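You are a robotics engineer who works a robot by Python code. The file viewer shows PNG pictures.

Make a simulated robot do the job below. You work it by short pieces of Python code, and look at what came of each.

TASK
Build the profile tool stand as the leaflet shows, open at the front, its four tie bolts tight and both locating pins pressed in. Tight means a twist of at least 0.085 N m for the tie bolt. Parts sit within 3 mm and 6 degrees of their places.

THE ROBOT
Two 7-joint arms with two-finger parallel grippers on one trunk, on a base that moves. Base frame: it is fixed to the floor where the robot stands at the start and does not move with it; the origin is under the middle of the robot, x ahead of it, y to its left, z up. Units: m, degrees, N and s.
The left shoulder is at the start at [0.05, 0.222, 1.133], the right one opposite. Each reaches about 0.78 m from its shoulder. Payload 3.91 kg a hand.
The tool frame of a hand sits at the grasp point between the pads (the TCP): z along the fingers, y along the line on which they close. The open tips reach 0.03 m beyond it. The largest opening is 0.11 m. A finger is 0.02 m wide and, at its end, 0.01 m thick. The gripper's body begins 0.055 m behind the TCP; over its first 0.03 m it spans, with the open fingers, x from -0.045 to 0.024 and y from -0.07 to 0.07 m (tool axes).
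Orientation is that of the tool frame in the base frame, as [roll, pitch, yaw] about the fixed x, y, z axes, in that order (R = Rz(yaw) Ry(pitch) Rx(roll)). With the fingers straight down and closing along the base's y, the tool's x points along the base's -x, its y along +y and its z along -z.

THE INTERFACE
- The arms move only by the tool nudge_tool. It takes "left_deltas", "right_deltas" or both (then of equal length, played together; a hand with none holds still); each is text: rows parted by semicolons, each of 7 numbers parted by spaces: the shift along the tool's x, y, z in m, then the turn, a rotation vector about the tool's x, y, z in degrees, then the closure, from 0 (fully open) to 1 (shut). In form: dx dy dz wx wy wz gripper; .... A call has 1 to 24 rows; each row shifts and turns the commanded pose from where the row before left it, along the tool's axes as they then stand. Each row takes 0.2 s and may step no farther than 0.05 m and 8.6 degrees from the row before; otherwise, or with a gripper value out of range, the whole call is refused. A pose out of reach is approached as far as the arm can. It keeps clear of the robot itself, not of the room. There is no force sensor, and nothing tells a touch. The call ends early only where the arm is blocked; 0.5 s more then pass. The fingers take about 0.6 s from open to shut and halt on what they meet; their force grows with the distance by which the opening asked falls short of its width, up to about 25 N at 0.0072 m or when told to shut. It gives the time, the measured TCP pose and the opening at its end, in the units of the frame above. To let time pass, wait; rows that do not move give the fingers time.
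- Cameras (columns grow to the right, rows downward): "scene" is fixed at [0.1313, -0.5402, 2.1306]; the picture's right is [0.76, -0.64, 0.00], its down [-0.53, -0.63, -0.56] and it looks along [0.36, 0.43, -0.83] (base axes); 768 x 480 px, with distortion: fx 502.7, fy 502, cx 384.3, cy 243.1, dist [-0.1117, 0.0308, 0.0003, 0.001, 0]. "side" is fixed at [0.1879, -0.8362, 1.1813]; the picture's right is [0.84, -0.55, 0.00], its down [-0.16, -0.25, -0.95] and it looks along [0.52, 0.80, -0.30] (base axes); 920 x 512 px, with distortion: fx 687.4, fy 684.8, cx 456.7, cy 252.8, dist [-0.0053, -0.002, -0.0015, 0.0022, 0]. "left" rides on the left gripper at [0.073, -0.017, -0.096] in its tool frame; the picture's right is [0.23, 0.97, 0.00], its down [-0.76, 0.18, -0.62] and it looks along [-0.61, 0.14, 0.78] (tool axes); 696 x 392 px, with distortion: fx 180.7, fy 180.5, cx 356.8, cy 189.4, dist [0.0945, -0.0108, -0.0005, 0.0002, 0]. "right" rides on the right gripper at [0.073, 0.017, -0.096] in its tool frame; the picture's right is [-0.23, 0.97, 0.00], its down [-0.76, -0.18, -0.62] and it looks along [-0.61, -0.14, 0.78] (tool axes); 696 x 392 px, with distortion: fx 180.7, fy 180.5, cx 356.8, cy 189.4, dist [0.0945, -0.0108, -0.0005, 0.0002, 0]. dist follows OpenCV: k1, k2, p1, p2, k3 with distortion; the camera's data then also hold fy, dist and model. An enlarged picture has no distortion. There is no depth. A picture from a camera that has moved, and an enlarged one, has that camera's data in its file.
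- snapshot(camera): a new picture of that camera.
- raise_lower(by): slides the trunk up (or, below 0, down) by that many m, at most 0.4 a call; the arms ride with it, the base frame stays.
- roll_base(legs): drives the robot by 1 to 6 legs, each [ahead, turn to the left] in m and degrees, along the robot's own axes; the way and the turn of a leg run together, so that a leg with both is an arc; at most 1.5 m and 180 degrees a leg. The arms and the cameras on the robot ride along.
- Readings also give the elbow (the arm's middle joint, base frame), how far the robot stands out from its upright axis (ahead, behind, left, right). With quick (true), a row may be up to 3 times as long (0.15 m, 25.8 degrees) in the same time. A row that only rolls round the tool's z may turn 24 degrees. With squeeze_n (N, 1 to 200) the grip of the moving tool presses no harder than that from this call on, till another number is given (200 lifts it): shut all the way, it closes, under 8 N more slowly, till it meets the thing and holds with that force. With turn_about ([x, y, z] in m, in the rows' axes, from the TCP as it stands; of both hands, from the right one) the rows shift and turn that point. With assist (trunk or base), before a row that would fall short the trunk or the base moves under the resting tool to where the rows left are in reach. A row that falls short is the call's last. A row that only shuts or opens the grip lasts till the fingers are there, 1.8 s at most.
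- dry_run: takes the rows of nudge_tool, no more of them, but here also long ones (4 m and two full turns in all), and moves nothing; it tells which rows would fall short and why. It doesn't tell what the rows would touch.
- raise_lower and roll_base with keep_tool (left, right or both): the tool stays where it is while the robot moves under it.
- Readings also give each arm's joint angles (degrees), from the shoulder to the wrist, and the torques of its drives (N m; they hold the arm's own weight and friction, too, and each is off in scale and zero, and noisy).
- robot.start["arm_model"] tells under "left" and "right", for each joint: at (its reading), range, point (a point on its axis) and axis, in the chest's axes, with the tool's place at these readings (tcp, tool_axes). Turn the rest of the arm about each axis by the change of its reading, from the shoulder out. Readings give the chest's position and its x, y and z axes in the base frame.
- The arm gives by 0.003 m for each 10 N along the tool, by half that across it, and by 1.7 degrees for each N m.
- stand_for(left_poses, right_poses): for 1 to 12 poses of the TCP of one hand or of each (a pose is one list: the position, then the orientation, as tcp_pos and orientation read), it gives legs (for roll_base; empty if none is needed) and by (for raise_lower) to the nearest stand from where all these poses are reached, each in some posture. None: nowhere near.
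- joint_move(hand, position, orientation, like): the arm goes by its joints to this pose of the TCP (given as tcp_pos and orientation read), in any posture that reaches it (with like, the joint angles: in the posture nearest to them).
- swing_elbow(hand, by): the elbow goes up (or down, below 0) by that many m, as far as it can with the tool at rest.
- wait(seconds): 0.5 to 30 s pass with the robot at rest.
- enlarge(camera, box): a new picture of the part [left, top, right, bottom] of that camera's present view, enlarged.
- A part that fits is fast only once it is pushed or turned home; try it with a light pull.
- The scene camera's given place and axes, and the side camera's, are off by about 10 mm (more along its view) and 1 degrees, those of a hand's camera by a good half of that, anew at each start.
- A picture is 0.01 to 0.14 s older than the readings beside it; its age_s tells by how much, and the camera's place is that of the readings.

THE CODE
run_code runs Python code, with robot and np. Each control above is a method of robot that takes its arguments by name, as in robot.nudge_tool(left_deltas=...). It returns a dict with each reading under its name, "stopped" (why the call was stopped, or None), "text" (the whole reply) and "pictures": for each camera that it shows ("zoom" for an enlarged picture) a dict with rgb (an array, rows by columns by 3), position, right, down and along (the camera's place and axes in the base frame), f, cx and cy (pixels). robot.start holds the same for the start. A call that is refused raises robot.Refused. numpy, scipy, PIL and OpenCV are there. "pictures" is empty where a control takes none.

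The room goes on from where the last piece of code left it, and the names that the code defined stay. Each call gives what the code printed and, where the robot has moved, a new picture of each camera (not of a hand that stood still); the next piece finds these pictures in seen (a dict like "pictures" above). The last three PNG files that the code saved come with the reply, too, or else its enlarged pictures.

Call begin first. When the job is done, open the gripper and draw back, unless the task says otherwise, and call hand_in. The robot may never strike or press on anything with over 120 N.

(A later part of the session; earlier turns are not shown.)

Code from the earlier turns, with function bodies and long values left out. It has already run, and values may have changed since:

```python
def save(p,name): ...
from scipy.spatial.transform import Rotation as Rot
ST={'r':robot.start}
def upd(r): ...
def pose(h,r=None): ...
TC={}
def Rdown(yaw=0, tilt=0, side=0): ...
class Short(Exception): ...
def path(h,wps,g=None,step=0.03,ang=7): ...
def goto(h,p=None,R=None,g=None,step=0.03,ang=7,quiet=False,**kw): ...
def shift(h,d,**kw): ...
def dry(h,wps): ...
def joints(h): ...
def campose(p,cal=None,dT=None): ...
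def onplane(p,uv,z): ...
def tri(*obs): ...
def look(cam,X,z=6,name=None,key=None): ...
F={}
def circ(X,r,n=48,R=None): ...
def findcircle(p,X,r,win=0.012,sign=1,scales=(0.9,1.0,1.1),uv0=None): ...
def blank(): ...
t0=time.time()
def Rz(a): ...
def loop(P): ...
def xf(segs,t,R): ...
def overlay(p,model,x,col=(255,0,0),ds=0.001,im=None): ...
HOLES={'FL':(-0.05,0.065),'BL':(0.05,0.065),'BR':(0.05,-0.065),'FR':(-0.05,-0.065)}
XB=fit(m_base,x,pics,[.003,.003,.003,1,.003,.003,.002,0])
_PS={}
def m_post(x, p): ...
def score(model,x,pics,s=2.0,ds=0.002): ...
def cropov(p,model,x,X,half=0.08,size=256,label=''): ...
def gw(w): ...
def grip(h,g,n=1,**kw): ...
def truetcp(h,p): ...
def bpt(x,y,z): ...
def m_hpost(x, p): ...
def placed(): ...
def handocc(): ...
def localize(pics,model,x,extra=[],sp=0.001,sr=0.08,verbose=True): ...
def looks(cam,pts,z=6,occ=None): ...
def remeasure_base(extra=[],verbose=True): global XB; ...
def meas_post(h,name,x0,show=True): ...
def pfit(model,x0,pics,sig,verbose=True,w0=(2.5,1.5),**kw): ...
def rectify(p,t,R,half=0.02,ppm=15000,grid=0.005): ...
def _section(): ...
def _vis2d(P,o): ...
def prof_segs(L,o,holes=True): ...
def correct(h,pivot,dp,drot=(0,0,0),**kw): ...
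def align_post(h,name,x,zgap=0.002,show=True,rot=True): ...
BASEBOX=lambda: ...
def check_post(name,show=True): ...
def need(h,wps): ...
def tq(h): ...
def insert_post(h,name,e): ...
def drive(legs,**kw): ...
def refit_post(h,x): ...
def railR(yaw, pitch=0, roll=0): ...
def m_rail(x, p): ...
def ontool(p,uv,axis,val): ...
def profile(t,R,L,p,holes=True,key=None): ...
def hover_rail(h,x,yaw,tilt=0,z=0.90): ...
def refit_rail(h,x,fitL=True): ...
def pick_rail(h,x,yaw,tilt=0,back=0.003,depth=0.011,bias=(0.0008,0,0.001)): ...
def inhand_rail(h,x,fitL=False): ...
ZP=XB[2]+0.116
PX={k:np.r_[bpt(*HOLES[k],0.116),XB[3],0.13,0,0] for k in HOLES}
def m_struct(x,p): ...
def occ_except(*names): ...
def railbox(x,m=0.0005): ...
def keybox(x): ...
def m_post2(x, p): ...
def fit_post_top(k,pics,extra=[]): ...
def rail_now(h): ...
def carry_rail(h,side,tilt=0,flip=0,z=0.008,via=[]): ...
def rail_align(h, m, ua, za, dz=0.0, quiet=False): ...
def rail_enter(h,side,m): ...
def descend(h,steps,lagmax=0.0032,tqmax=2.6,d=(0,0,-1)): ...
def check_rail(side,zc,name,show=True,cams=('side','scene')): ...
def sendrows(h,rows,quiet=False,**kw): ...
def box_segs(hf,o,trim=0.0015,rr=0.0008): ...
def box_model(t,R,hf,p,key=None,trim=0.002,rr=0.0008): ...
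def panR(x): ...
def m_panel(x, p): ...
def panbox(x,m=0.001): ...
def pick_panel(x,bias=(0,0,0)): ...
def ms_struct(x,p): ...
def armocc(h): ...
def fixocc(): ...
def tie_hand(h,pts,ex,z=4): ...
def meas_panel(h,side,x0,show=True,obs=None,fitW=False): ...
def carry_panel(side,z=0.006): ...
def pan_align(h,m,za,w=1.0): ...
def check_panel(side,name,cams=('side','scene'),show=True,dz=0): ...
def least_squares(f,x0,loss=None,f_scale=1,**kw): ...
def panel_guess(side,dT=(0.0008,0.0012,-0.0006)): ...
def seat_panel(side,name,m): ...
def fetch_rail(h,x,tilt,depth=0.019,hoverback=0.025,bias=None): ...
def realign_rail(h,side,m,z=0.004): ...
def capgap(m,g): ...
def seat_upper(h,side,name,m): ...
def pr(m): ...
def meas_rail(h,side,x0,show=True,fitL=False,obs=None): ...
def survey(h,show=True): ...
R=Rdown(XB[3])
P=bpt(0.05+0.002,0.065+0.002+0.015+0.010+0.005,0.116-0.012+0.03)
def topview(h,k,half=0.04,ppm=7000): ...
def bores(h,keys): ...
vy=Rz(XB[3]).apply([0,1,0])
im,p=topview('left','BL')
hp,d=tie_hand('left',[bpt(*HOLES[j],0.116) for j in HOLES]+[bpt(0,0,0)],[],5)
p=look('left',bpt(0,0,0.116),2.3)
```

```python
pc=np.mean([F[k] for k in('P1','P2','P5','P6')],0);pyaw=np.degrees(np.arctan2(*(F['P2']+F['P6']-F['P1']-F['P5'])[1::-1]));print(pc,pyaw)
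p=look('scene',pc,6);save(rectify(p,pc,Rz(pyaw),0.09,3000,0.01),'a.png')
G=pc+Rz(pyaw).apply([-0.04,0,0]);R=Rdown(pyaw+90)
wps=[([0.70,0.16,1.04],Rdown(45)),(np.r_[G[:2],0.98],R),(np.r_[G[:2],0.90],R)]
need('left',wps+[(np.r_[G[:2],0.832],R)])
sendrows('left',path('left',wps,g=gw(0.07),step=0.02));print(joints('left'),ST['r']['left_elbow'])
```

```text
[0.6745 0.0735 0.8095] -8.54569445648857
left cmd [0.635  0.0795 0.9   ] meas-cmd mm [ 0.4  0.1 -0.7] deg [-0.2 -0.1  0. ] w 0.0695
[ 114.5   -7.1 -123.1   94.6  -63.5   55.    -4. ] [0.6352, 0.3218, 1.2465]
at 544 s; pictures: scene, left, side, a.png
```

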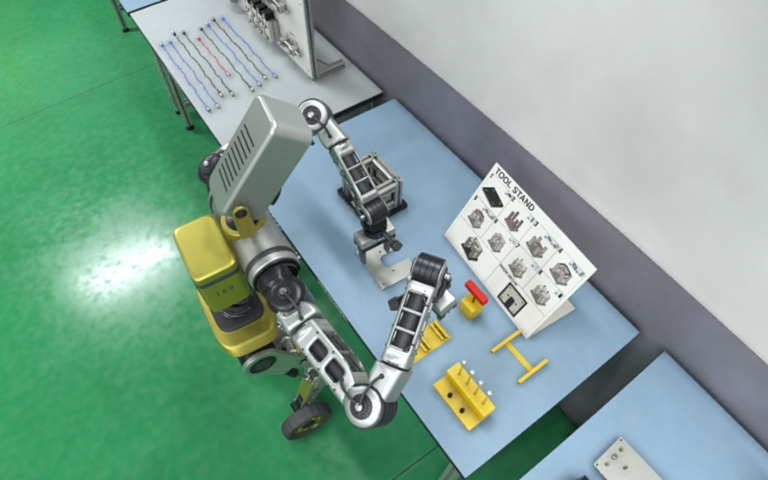

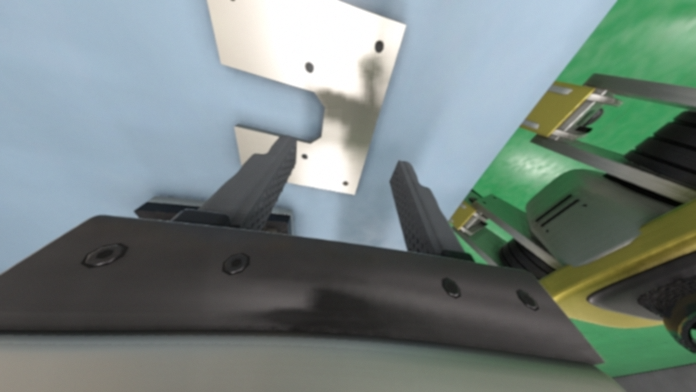

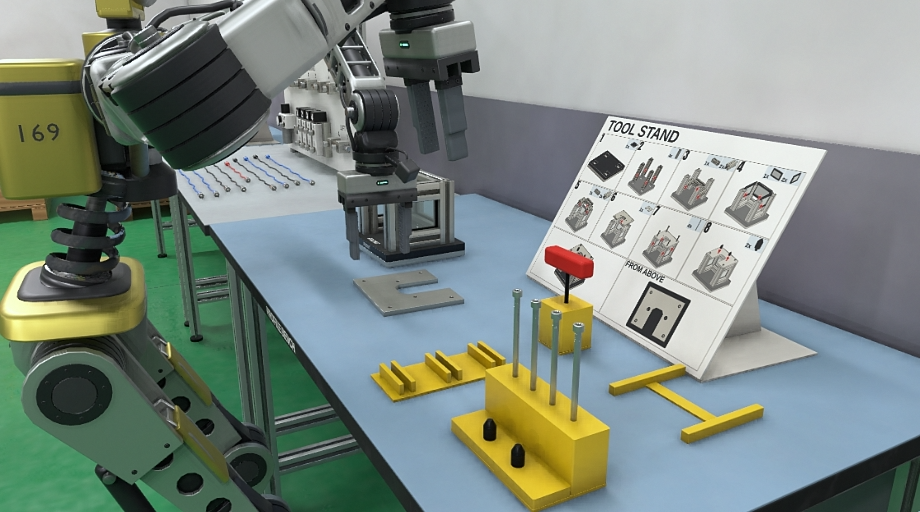

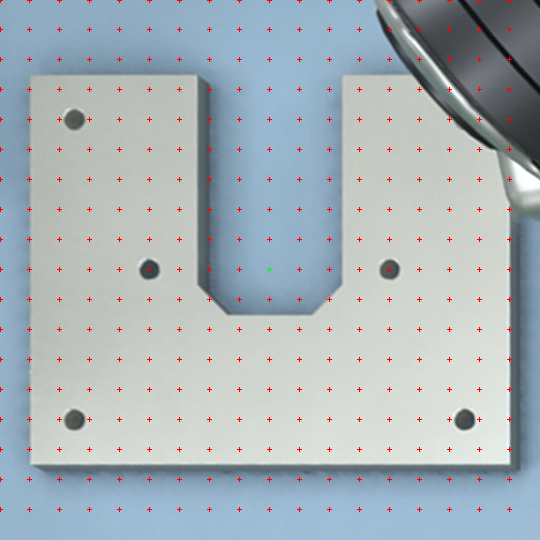

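```python
OUT=np.array([(-65,-80),(65,-80),(65,-24),(-5,-24),(-15,-14),(-15,14),(-5,24),(65,24),(65,80),(-65,80)])/1000
PH={'P1':(-.05,.065),'P2':(.05,.065),'P3':(0,.04),'P4':(0,-.04),'P5':(-.05,-.065),'P6':(.05,-.065)}
def plR(x): return Rot.from_rotvec(np.radians([x[4],x[5],0]))*Rz(x[3])
def m_plate(x,p):
    # top centre xyz, yaw, tiltx, tilty
    t=np.array(x[:3]);R=plR(x);k=(id(p),'plate')
    if k not in _PS:
        o=R.inv().apply(campose(p)[0]-t);segs=[];n=len(OUT);fr=[]
        for i in range(n):
            a,b=OUT[i],OUT[(i+1)%n];e=(b-a)/np.linalg.norm(b-a);nn=np.array([e[1],-e[0]]);f=(o[:2]-(a+b)/2)@nn/np.linalg.norm(o-np.r_[(a+b)/2,0]);fr.append(f)
            if f<0 or f>0.15: segs.append([[*(a+e*0.001),0],[*(b-e*0.001),0]])
            if f>0.15 and i in(0,1,7,8,9): segs.append([[*(a+e*0.001),-0.008],[*(b-e*0.001),-0.008]])
        for i in(0,1,8,9):
            if (fr[i]>0)!=(fr[i-1]>0): segs.append([[*OUT[i],-0.001],[*OUT[i],-0.007]])
        if o[2]>0.15*np.linalg.norm(o):
            for c in PH.values(): segs+=[list(z) for z in loop(circ([*c,0],0.0035,16))]
        _PS[k]=np.array(segs,float)
    return xf(_PS[k],t,R),[]
def ppt(x,c,z=0): return np.array(x[:3])+plR(x).apply([c[0],c[1],z])
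xpl=np.r_[pc,pyaw,0,0]
pics=looks('left',[ppt(xpl,c) for c in [(-.04,0),(-.04,-.05),(-.04,.05),(0.02,-.04)]],4)
x1=pfit(m_plate,xpl,pics,[.003,.003,.001,1,0,0]);print((x1-xpl)[:4]*[1000,1000,1000,1])
b=TC['left'][0]-truetcp('left',pics[0])[0];print(b*1000)
G=ppt(x1,(-0.04,0.0015))+b
goto('left',np.r_[G[:2],0.845],Rdown(x1[3]+90),step=0.01)
ok=descend('left',[0.005,0.004,0.002]+[0.001]*6,lagmax=0.0025,tqmax=1.3)
print(TC['left'][0],pose('left')[0])
look('side',G,6,'a.png');look('left',G,2.5,'b.png')
```

```text
fit [('left', 185, 220, 0.17), ('left', 153, 162, 0.13), ('left', 241, 261, 0.1), ('left', 130, 130, 0.09)]
[-2.3767 -2.1793 -0.2477 -0.1083]
[1.8679 0.2042 1.0793]
left cmd [0.6347 0.0791 0.845 ] meas-cmd mm [ 0.4  0.  -1.6] deg [-0.2 -0.1  0.2] w 0.0695
 BLOCKED 5:1.3/1.2 9:-0.1/2.1 11:2.2/1.3 [-0.82 -0.97  0.29 -0.29  0.02  0.03  0.  ]
[0.6347 0.0791 0.834 ] [0.6348 0.0779 0.8346]
at 548 s; pictures: scene, left, side, a.png, b.png
```

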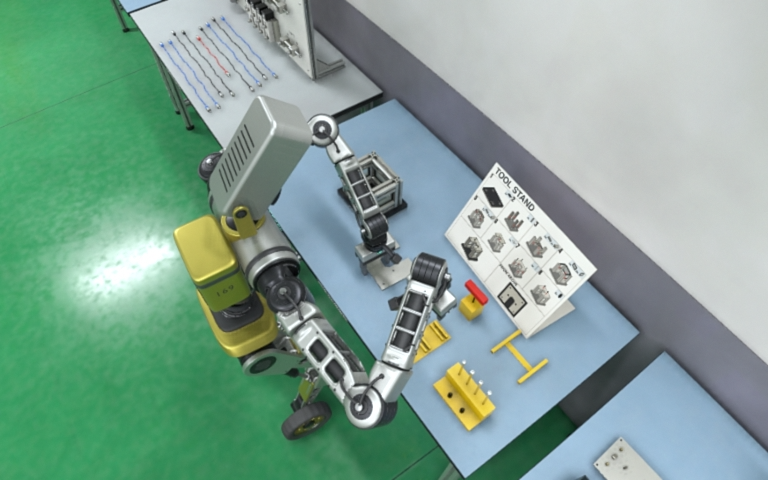

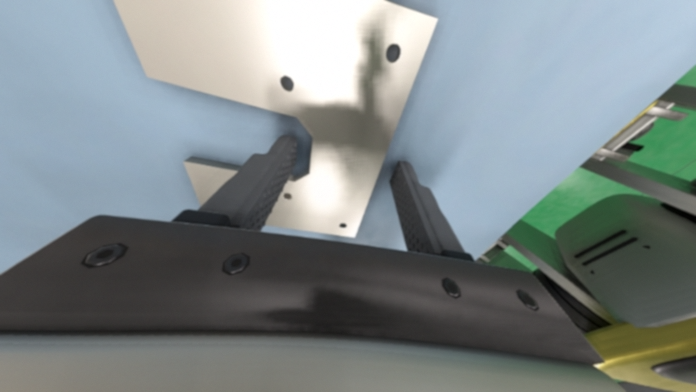

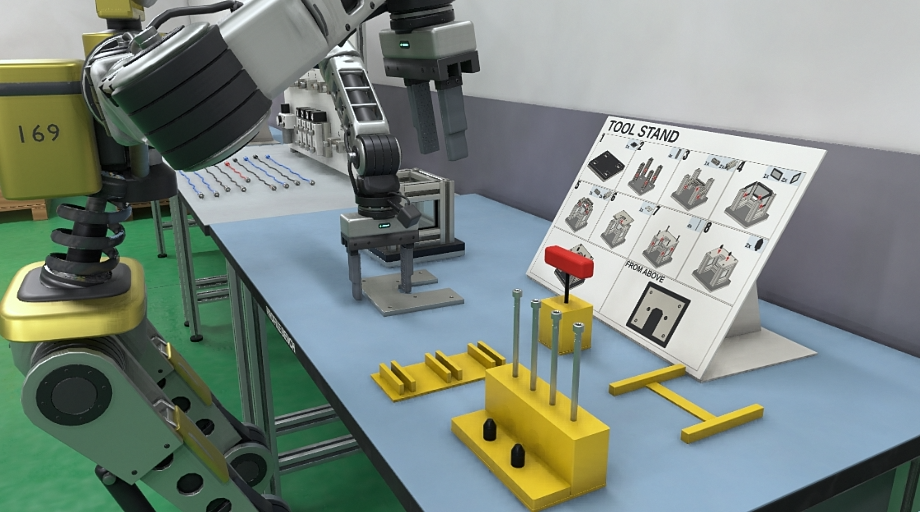

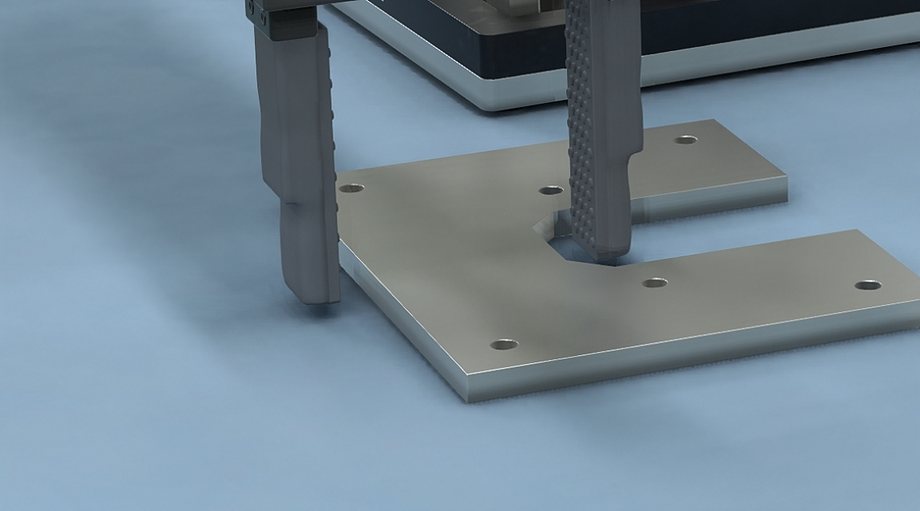

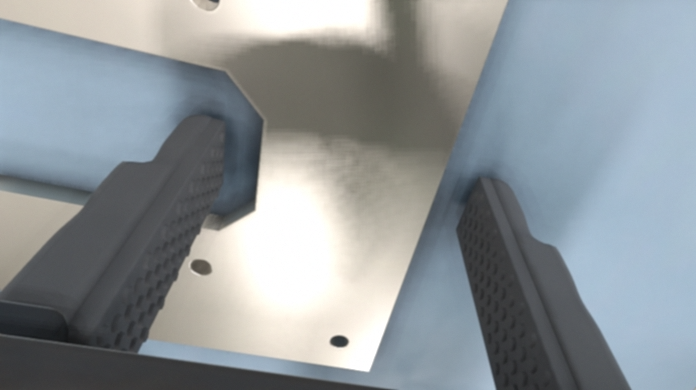

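```python
for i in range(6):
    shift('left',[0,0,-0.001],step=0.0005,quiet=True);t=tq('left');print(round(TC['left'][0][2],4),pose('left')[0][2],t[:4])
    if i==0: t0=t
    if np.linalg.norm((t-t0)[:4])>2.0: break
look('side',G,6,'a.png')
```

```text
0.833 0.8337 [10.95  0.74  4.48 -1.14]
0.832 0.8318 [10.73  1.45  4.29 -0.57]
0.831 0.8302 [11.03  0.93  4.5  -1.33]
0.83 0.8297 [10.49  1.07  4.38 -1.41]
0.829 0.8297 [ 9.97  1.44  4.28 -0.55]
0.828 0.8297 [10.04  0.4   3.46 -0.3 ]
at 551 s; pictures: scene, left, side, a.png
```

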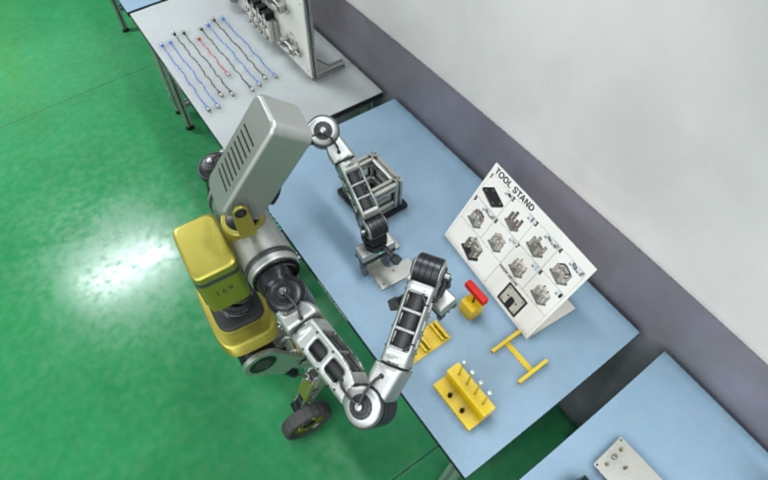

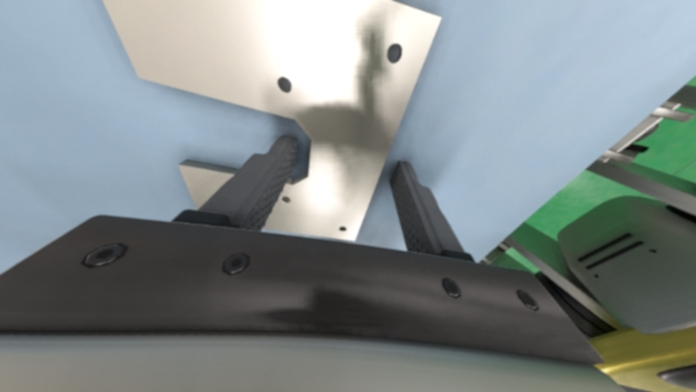

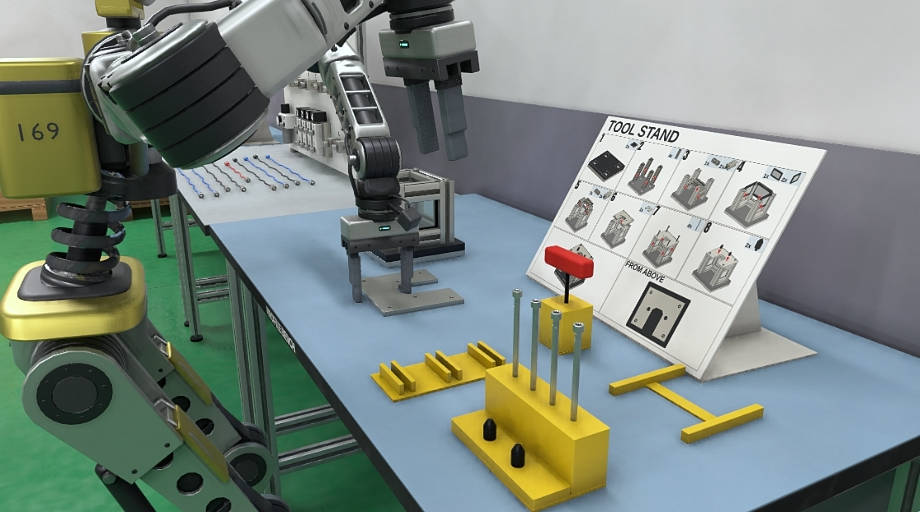

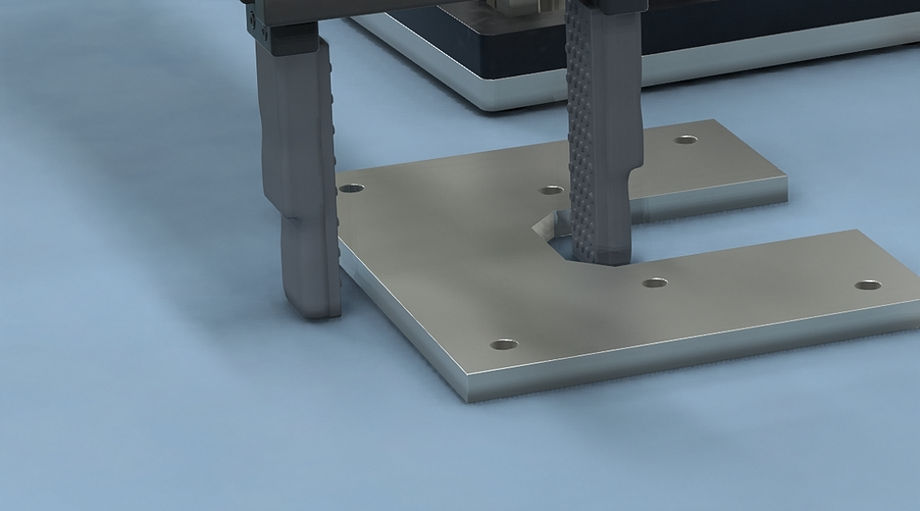

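```python
shift('left',[0,0,0.0026],step=0.001);grip('left',gw(0.054));grip('left',1.0)
shift('left',[0,0,0.015],step=0.002);upd(robot.wait(seconds=1.5))
x0=np.array(xpl);x0[2]+=0.015
pics=looks('side',[x0[:3]],6)+looks('scene',[x0[:3]],6)
for p in pics: p['occ']=p['occ']+fixocc()
x2=pfit(m_plate,x0,pics,[.002,.002,.003,1,2,2],w0=(4,3,2));print(x2,(x2-x0)[:3]*1000,ST['r']['left_width'])
_PS.clear();save(overlay(pics[0],m_plate,x2,ds=0.003),'a.png')
```

```text
left cmd [0.6347 0.0791 0.8306] meas-cmd mm [ 0.8 -1.8 -0.9] deg [-0.1  0.   0.2] w 0.0695
left width 0.0549
left width 0.0519
left cmd [0.6347 0.0791 0.8456] meas-cmd mm [ 0.   0.3 -0.9] deg [-0.1  0.1  0.1] w 0.0519
  fit [('side', 720, 848, 0.12), ('scene', 270, 299, 0.12)]
[ 0.6727  0.0736  0.8246 -8.5078 -0.0165  0.2625] [-1.7697  0.0886  0.1368] 0.0519
at 557 s; pictures: scene, left, side, a.png
```

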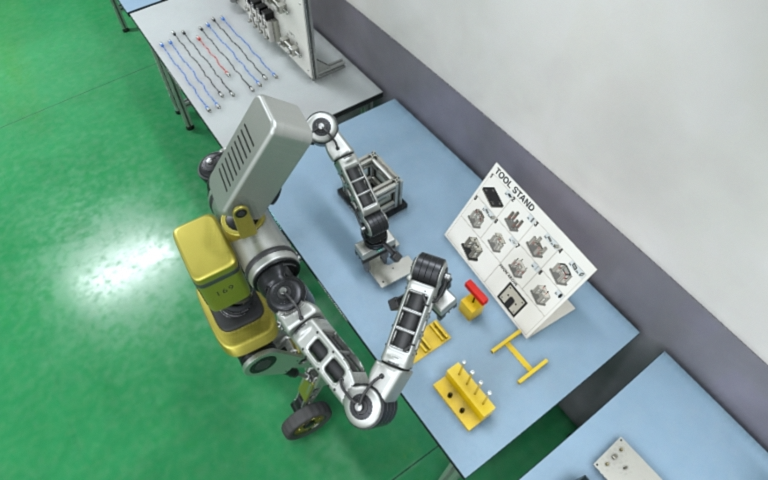

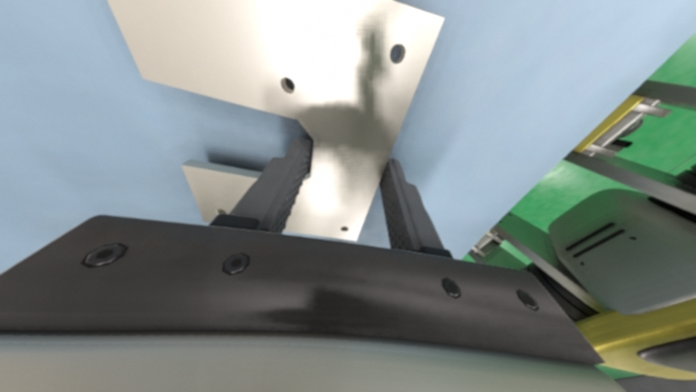

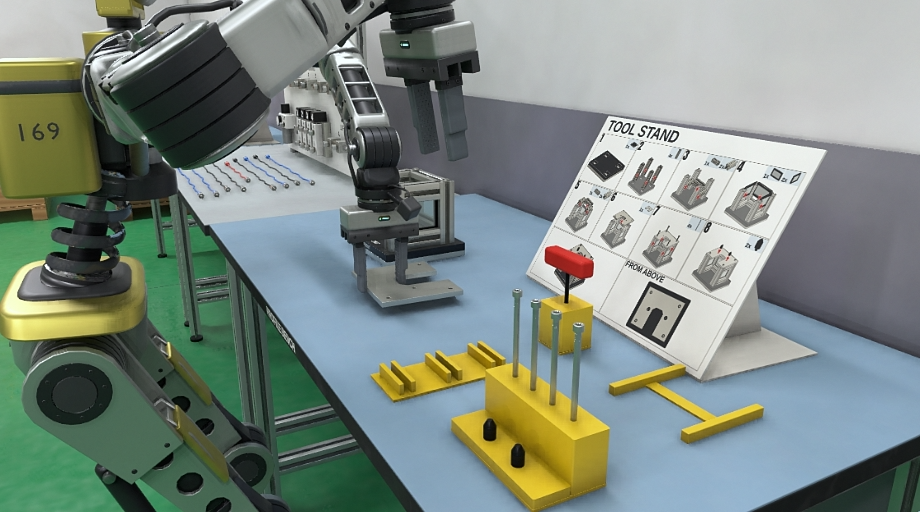

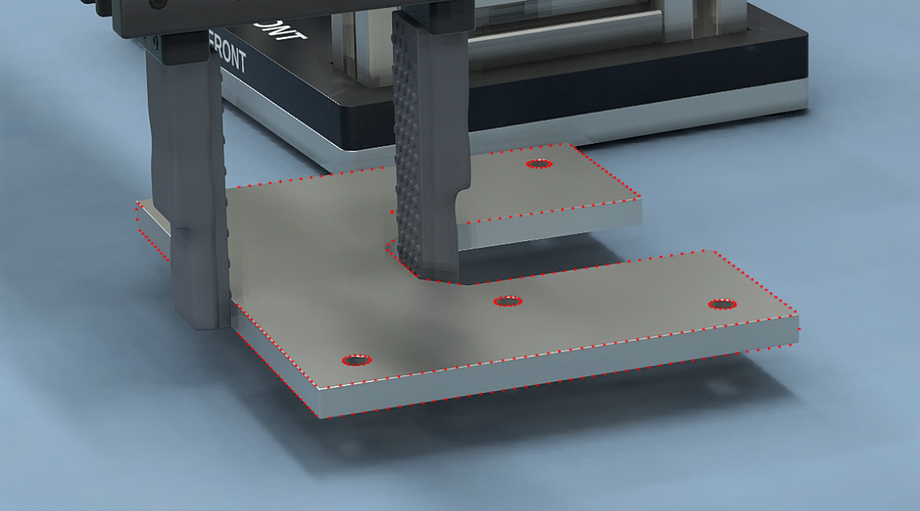

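```python
t,R=TC['left'];HP=(R.inv().apply(x2[:3]-t),R.inv()*Rz(x2[3]))
def plate_tcp(c,yaw):
    R=Rz(yaw)*HP[1].inv();return (np.array(c)-R.apply(HP[0]),R)
y0=x2[3];yT=XB[3]+180;top=bpt(0,0,0.116+0.008)
wps=[plate_tcp([0.665,0.045,0.835],y0+a) for a in(0,25,50,75,100,125,140)]+[plate_tcp([0.665,0.05,0.985],y0+140),plate_tcp([0.73,0.17,0.985],y0+160),plate_tcp(top+[0,0,0.025],yT)]
print(dry('left',wps+[plate_tcp(top,yT)]))
need('left',wps+[plate_tcp(top,yT)])
sendrows('left',path('left',wps[:7],step=0.01,ang=4));print(joints('left'),ST['r']['left_width'])
sendrows('left',path('left',wps[7:],step=0.012,ang=3));print(joints('left'),ST['r']['left_width'])
goto('left',*plate_tcp(top+[0,0,0.008],yT),step=0.004)
def meas_plate(x0,h='left',show=True):
    ex=[(np.array(x0[:3])-[0,0,0.004],plR(x0),[0.066,0.081,0.005])]
    fp=looks('side',[x0[:3]-[0,0,0.02]],6)+looks('scene',[x0[:3]],6)
    for p in fp: p['occ']=handocc()+fixocc()
    x=pfit(m_plate,x0,fp,[.002,.002,.002,1,1,1],w0=(3,2,1.2))
    e=np.array([Rz(XB[3]).inv().apply(ppt(x,(-c[0],-c[1]),-0.008)-bpt(*c,0.116))*1000 for c in HOLES.values()])
    print('  plate - frame (FL,BL,BR,FR)',np.round(e,2).tolist(),'yaw %.2f'%(x[3]-yT),np.round(x[4:],2))
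    if show: _PS.clear();a=overlay(fp[0],m_plate,x,ds=0.003);save(a,'a.png');_PS.clear();save(overlay(fp[1],m_plate,x,ds=0.003),'b.png')
    return x,e
x3,e=meas_plate(np.r_[top+[0,0,0.008],yT,0,0])
```

```text
every row is in reach
left cmd [0.6907 0.0164 0.856 ] meas-cmd mm [ 2.3 -1.4 -0.1] deg [-0.1  0.1 -0.1] w 0.0519
[  96.9  -16.  -119.1   63.8  -68.8   65.8  123.3] 0.0519
left cmd [0.8305 0.2862 0.9977] meas-cmd mm [ 1.8 -0.1 -0.4] deg [0.  0.2 0.1] w 0.0519
[ 115.3   26.9 -120.5   78.8  -63.8   77.9  136.9] 0.0519
left cmd [0.8305 0.2862 0.9807] meas-cmd mm [ 0.7 -0.1 -0.2] deg [ 0.1 -0.1  0.1] w 0.0519
  fit [('side', 837, 962, 0.13), ('scene', 798, 849, 0.12)]
  plate - frame (FL,BL,BR,FR) [[-0.11, 1.03, 8.91], [-0.11, 0.78, 9.25], [-0.44, 0.78, 9.61], [-0.43, 1.03, 9.27]] yaw -0.14 [-0.17 -0.18]
at 576 s; pictures: scene, left, side, a.png, b.png
```

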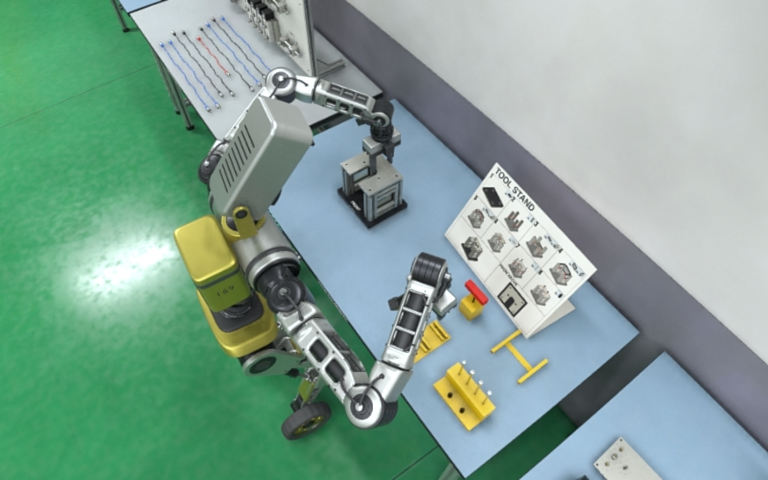

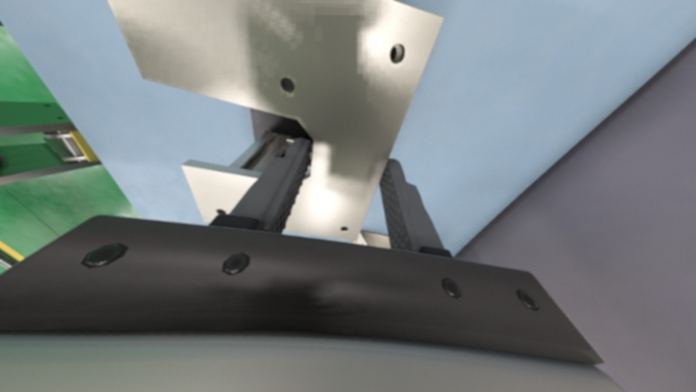

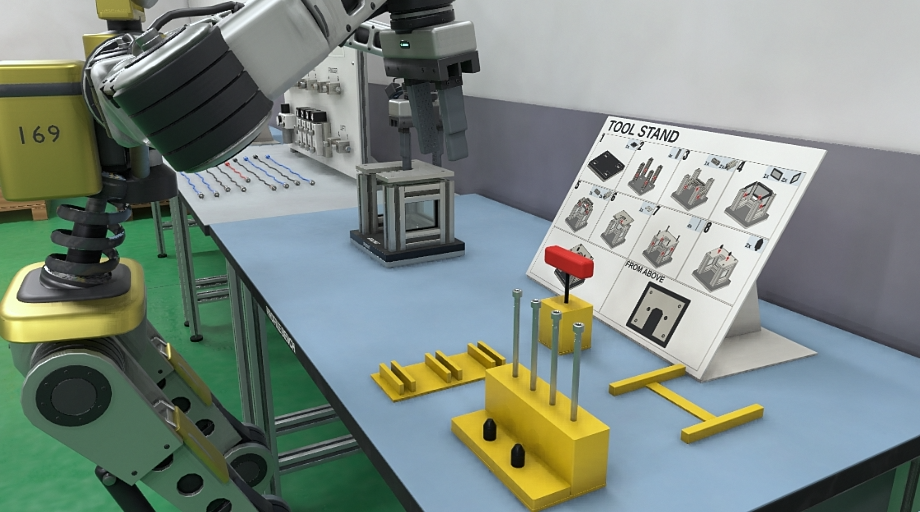

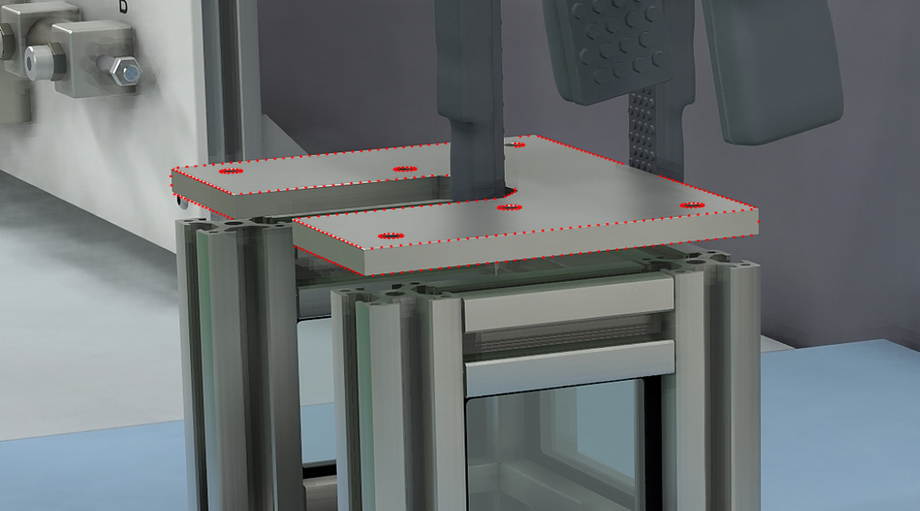

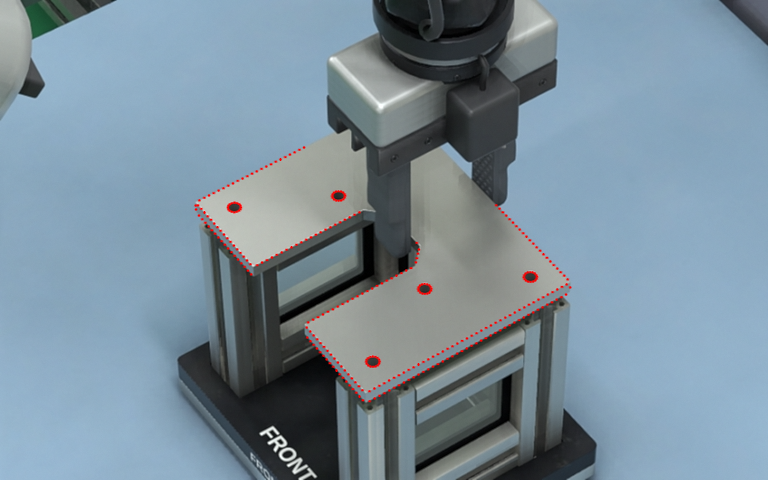

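```python
def plate_corr(x,e,z):
    d=Rz(XB[3]).apply(np.r_[-(e.mean(0)[:2]-[-0.15,0])/1000,z-e[:,2].mean()/1000]);dy=yT-x[3]
    correct('left',x[:3],d,[0,0,dy*(abs(dy)>0.1)],step=0.002,ang=1);x0=np.array(x);x0[:3]+=d;return x0
x0=plate_corr(x3,e,0.0025);x3,e=meas_plate(x0,show=False)
x0=plate_corr(x3,e,0.0012);x3,e=meas_plate(x0,show=False)
if abs(e.mean(0)[:2]-[-0.15,0]).max()>0.2: x0=plate_corr(x3,e,0.001);x3,e=meas_plate(x0,show=False)
t0=tq('left');shift('left',[0,0,-e[:,2].mean()/1000-0.0012],step=0.0006);print(tq('left')-t0)
x0=np.array(x3);x0[2]=top[2];x3,e=meas_plate(x0,show=False);blank()
```

```text
left cmd [0.8305 0.2854 0.9739] meas-cmd mm [0.3 0.5 0.1] deg [ 0.1 -0.  -0. ] w 0.0519
  fit [('side', 818, 963, 0.14), ('scene', 670, 849, 0.16)]
  plate - frame (FL,BL,BR,FR) [[0.13, 1.09, 0.95], [0.13, 0.71, 1.19], [-0.36, 0.71, 1.54], [-0.36, 1.09, 1.3]] yaw -0.22 [-0.17 -0.13]
left cmd [0.8305 0.2846 0.9739] meas-cmd mm [ 1.  -0.6  0.2] deg [ 0.1 -0.2  0.1] w 0.0519
  fit [('side', 797, 959, 0.14), ('scene', 716, 849, 0.16)]
  plate - frame (FL,BL,BR,FR) [[0.07, 0.23, 1.23], [0.07, 0.13, 1.53], [-0.07, 0.13, 1.88], [-0.07, 0.23, 1.58]] yaw -0.06 [-0.17 -0.16]
left cmd [0.8305 0.2846 0.9711] meas-cmd mm [ 1.6 -0.7  2.6] deg [0.  0.1 0.2] w 0.0519
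[-1.86 -0.43 -0.5  -0.02 -0.05 -0.02 -0.06]
  fit [('side', 816, 981, 0.15), ('scene', 692, 874, 0.12)]
  plate - frame (FL,BL,BR,FR) [[-0.56, -1.34, -0.01], [-0.57, -0.82, 0.12], [0.11, -0.82, 0.29], [0.11, -1.34, 0.17]] yaw 0.30 [-0.08 -0.06]
at 579 s; pictures: scene, left, side, a.png
```

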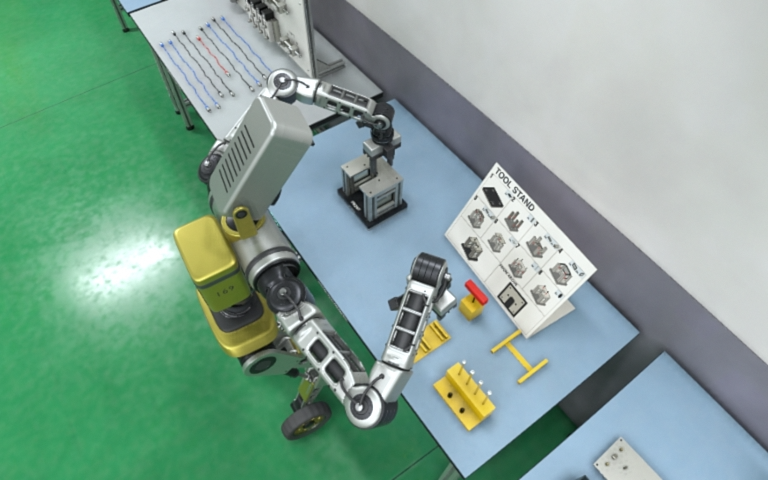

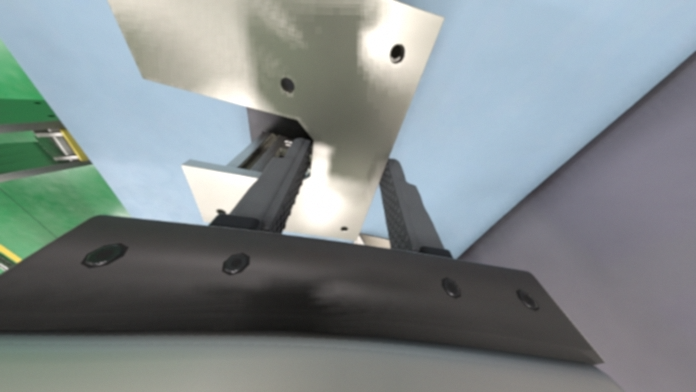

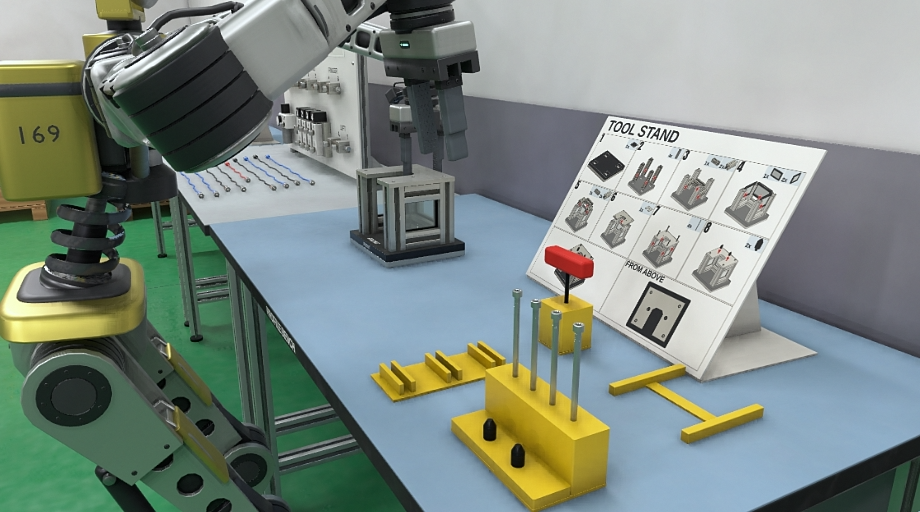

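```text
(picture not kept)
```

```python
for it in range(4):
    if abs(e[:,:2]-[-0.15,0]).max()<0.35: break
    shift('left',[0,0,0.003],step=0.001,quiet=True)
    d=Rz(XB[3]).apply(np.r_[-(e.mean(0)[:2]-[-0.15,0])/1000,0]);dy=yT-x3[3]
    correct('left',x3[:3],d*0.9,[0,0,0.8*dy*(abs(dy)>0.08)],step=0.002,ang=1,quiet=True)
    shift('left',[0,0,-0.003],step=0.0006)
    x3,e=meas_plate(np.r_[top,yT,0,0],show=False)
blank()
```

```text
left cmd [0.8306 0.2854 0.9711] meas-cmd mm [0.7 0.9 0.7] deg [0.1 0.2 0.4] w 0.0519
  fit [('side', 802, 962, 0.17), ('scene', 656, 853, 0.12)]
  plate - frame (FL,BL,BR,FR) [[-0.85, -0.78, 0.06], [-0.85, -0.39, 0.14], [-0.34, -0.39, 0.25], [-0.34, -0.78, 0.17]] yaw 0.23 [-0.05 -0.04]
left cmd [0.831  0.2858 0.9711] meas-cmd mm [ 0.5 -0.3  0.9] deg [0.1 0.1 0.1] w 0.0519
  fit [('side', 803, 962, 0.16), ('scene', 671, 848, 0.12)]
  plate - frame (FL,BL,BR,FR) [[0.17, 0.42, 0.1], [0.17, 0.05, 0.15], [-0.32, 0.05, 0.21], [-0.32, 0.43, 0.15]] yaw -0.21 [-0.03 -0.03]
left cmd [0.8309 0.2857 0.9711] meas-cmd mm [ 0.6 -0.4  0.8] deg [ 0.1  0.1 -0.1] w 0.0519
  fit [('side', 818, 981, 0.17), ('scene', 719, 868, 0.12)]
  plate - frame (FL,BL,BR,FR) [[-0.27, 0.6, -0.0], [-0.27, 0.32, 0.07], [-0.64, 0.32, 0.21], [-0.63, 0.6, 0.14]] yaw -0.16 [-0.07 -0.03]
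left cmd [0.8312 0.2854 0.9711] meas-cmd mm [ 1.2 -0.1  1. ] deg [ 0.1  0.1 -0.2] w 0.0519
  fit [('side', 824, 982, 0.18), ('scene', 717, 869, 0.12)]
  plate - frame (FL,BL,BR,FR) [[0.44, 0.51, -0.0], [0.44, 0.3, 0.07], [0.17, 0.3, 0.19], [0.17, 0.51, 0.12]] yaw -0.12 [-0.06 -0.04]
at 589 s; pictures: scene, side, a.png
```

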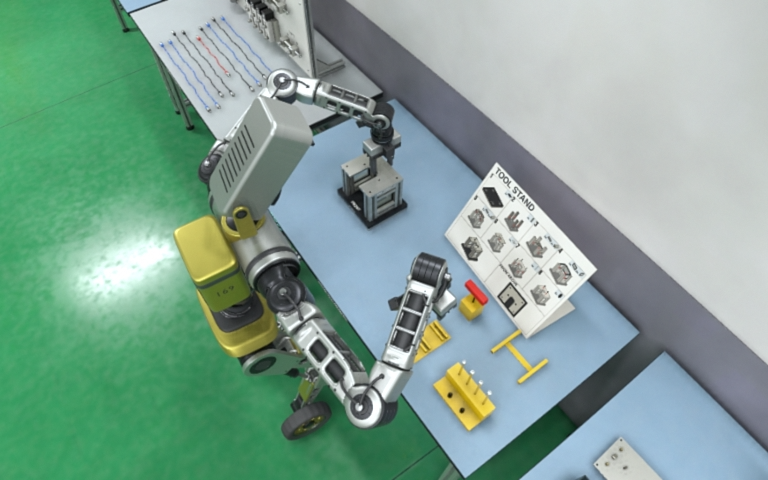

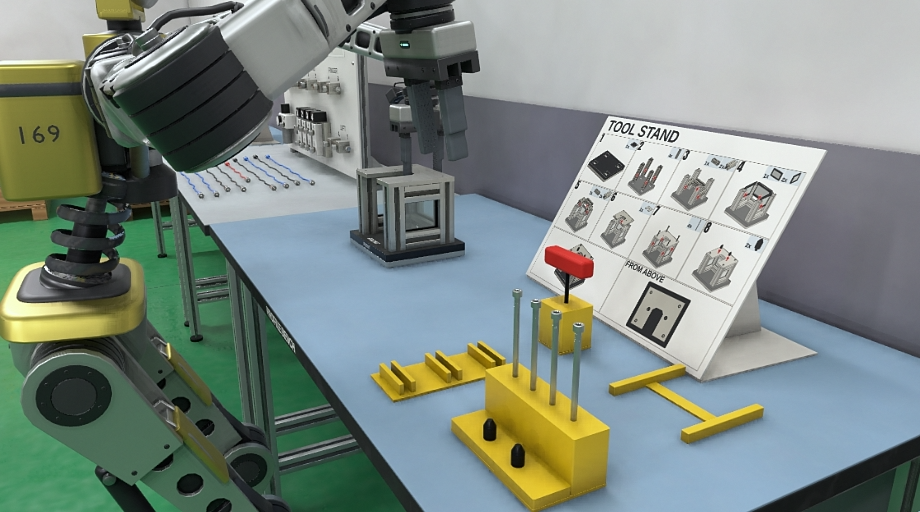

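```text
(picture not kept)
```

```python
for it in range(10):
    if np.linalg.norm(e.mean(0)[:2]-[-0.15,0])<0.25 and abs(x3[3]-yT)<0.17: break
    shift('left',[0,0,0.003],step=0.001,quiet=True)
    d=Rz(XB[3]).apply(np.r_[-(e.mean(0)[:2]-[-0.15,0])/1000,0]);dy=yT-x3[3]
    correct('left',x3[:3],d*0.5,[0,0,0.5*dy*(abs(dy)>0.1)],step=0.002,ang=1,quiet=True)
    shift('left',[0,0,-0.003],step=0.0006,quiet=True)
    x3,e=meas_plate(np.r_[top,yT,0,0],show=False)
else: raise Short('no luck')
grip('left',gw(0.056));grip('left',gw(0.068));shift('left',[0,0,0.05],step=0.008)
x3,e=meas_plate(np.r_[top,yT,0,0])
```

```text
fit [('side', 798, 960, 0.17), ('scene', 658, 850, 0.13)]
  plate - frame (FL,BL,BR,FR) [[0.24, 0.31, 0.01], [0.24, -0.04, 0.11], [-0.23, -0.04, 0.22], [-0.23, 0.31, 0.12]] yaw -0.20 [-0.05 -0.05]
  fit [('side', 820, 983, 0.16), ('scene', 681, 874, 0.11)]
  plate - frame (FL,BL,BR,FR) [[-0.97, -0.82, 0.04], [-0.97, -0.39, 0.08], [-0.41, -0.39, 0.21], [-0.41, -0.82, 0.17]] yaw 0.25 [-0.06 -0.02]
  fit [('side', 843, 983, 0.18), ('scene', 681, 873, 0.12)]
  plate - frame (FL,BL,BR,FR) [[-0.35, -0.25, 0.03], [-0.35, 0.32, 0.09], [0.39, 0.33, 0.19], [0.39, -0.25, 0.13]] yaw 0.33 [-0.05 -0.03]
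  fit [('side', 813, 977, 0.15), ('scene', 691, 867, 0.12)]
  plate - frame (FL,BL,BR,FR) [[-0.21, -1.03, -0.01], [-0.21, -0.59, 0.07], [0.35, -0.59, 0.23], [0.35, -1.02, 0.15]] yaw 0.25 [-0.08 -0.04]
  fit [('side', 790, 983, 0.17), ('scene', 704, 872, 0.12)]
  plate - frame (FL,BL,BR,FR) [[-0.2, 1.08, 0.13], [-0.2, 0.93, 0.22], [-0.4, 0.93, 0.19], [-0.4, 1.08, 0.09]] yaw -0.09 [ 0.01 -0.06]
  fit [('side', 805, 958, 0.16), ('scene', 655, 843, 0.13)]
  plate - frame (FL,BL,BR,FR) [[0.42, -0.02, -0.02], [0.42, -0.42, 0.08], [-0.11, -0.42, 0.2], [-0.11, -0.02, 0.1]] yaw -0.23 [-0.06 -0.05]
  fit [('side', 841, 984, 0.17), ('scene', 667, 872, 0.13)]
  plate - frame (FL,BL,BR,FR) [[0.29, 0.03, 0.02], [0.29, -0.3, 0.22], [-0.14, -0.3, 0.3], [-0.14, 0.03, 0.1]] yaw -0.19 [-0.04 -0.11]
  fit [('side', 802, 959, 0.17), ('scene', 647, 848, 0.12)]
  plate - frame (FL,BL,BR,FR) [[-0.59, -0.65, 0.03], [-0.6, -0.32, 0.1], [-0.17, -0.32, 0.22], [-0.17, -0.65, 0.15]] yaw 0.19 [-0.06 -0.04]
  fit [('side', 803, 963, 0.16), ('scene', 683, 849, 0.12)]
  plate - frame (FL,BL,BR,FR) [[-0.35, 0.6, 0.01], [-0.35, 0.66, 0.24], [-0.27, 0.66, 0.36], [-0.27, 0.6, 0.13]] yaw 0.04 [-0.07 -0.13]
  fit [('side', 813, 961, 0.18), ('scene', 652, 846, 0.13)]
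  plate - frame (FL,BL,BR,FR) [[0.34, -0.38, 0.02], [0.34, -0.32, 0.08], [0.41, -0.32, 0.2], [0.41, -0.38, 0.14]] yaw 0.03 [-0.05 -0.03]
Traceback (most recent call last):
  File "code100", line 9, in <module>
    else: raise Short('no luck')
          ^^^^^^^^^^^^^^^^^^^^^^
Short: no luck
at 614 s; pictures: scene, side, 1475_zoom.png, 1479_zoom.png, 1480_zoom.png
```

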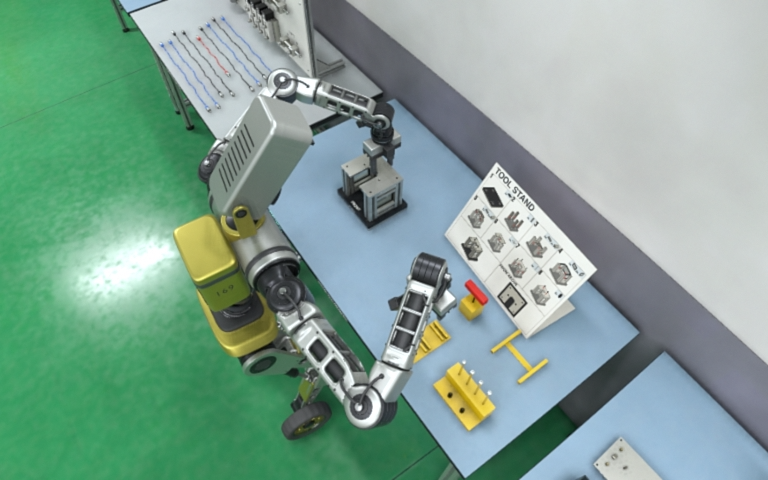

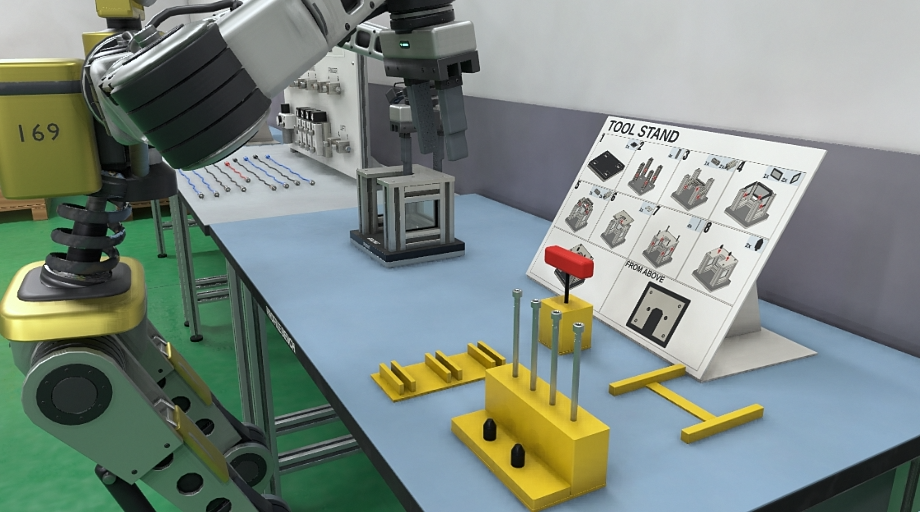

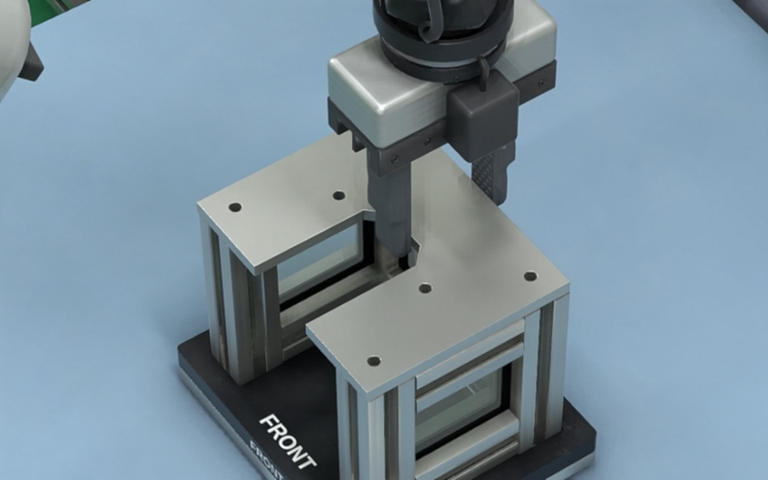

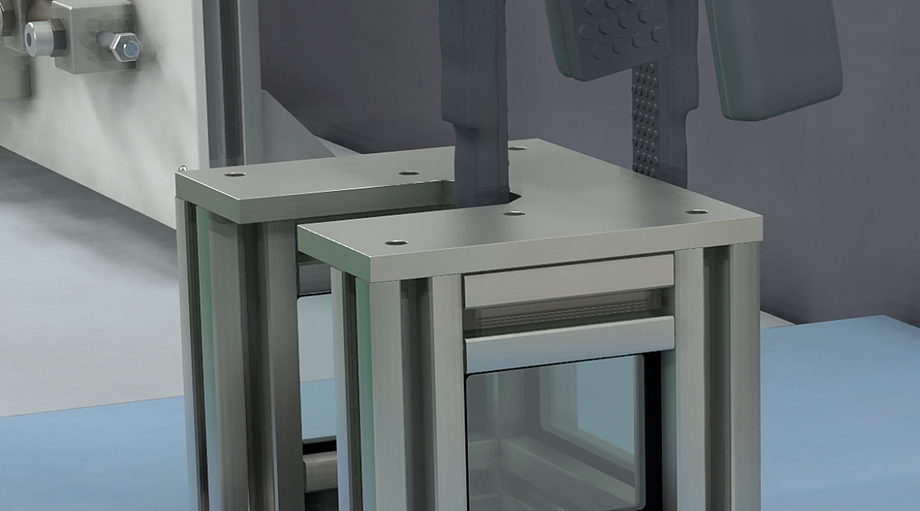

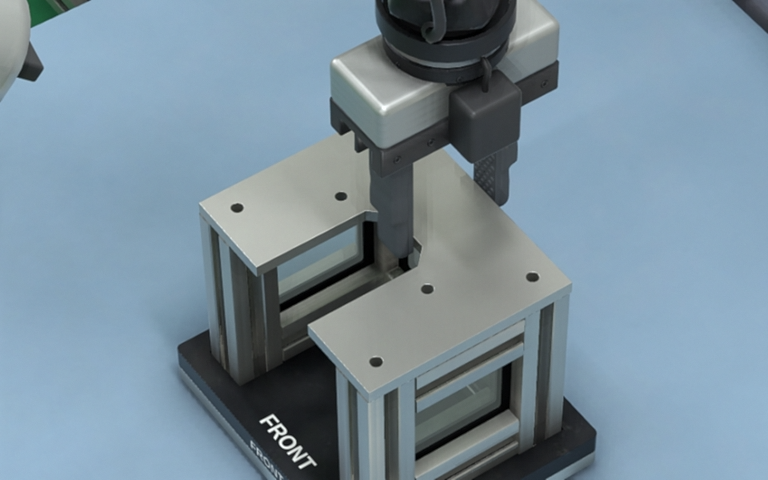

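```python
BO=np.array([(-0.2,0.08),(-0.1,0.4),(-0.05,-0.4),(-0.25,-0.15)])
import io,contextlib
def quietly(f,*a,**k):
    with contextlib.redirect_stdout(io.StringIO()): return f(*a,**k)
blank()
for it in range(14):
    w=np.linalg.norm(e[:,:2]-BO,axis=1).max();print(np.round(e.mean(0)[:2],2),round(x3[3]-yT,2),round(w,2))
    if w<0.65: break
    shift('left',[0,0,0.003],step=0.001,quiet=True)
    d=Rz(XB[3]).apply(np.r_[-(e.mean(0)[:2]-[-0.15,0])/1000,0]);dy=yT-x3[3]
    correct('left',x3[:3],d*0.25,[0,0,0.2*dy],step=0.002,ang=1,quiet=True)
    shift('left',[0,0,-0.003],step=0.0006,quiet=True)
    x3,e=quietly(meas_plate,np.r_[top,yT,0,0],show=False)
else: raise Short('no luck')
grip('left',gw(0.056));grip('left',gw(0.068));shift('left',[0,0,0.05],step=0.008)
x3,e=meas_plate(np.r_[top,yT,0,0],show=False)
```

```text
[ 0.38 -0.35] 0.03 0.85
[-0.52 -0.13] 0.02 0.68
[-0.44 -0.5 ] 0.01 0.96
[ 0.15 -0.37] -0.02 0.83
[-0.18  0.53] 0.05 0.98
[ 0.03 -0.2 ] -0.04 0.65
[-0.26  0.31] 0.06 0.78
[-0.26 -0.13] 0.03 0.54
left width 0.0558
left width 0.0677
left cmd [0.8309 0.2855 1.0211] meas-cmd mm [-0.1 -2.  -0.9] deg [-0.2  0.   0.1] w 0.0677
  fit [('side', 850, 1050, 0.13), ('scene', 720, 971, 0.1)]
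  plate - frame (FL,BL,BR,FR) [[0.06, -0.11, -0.01], [0.06, -0.04, 0.09], [0.16, -0.04, 0.03], [0.16, -0.11, -0.07]] yaw 0.04 [ 0.02 -0.06]
at 636 s; pictures: scene, left, side, a.png
```

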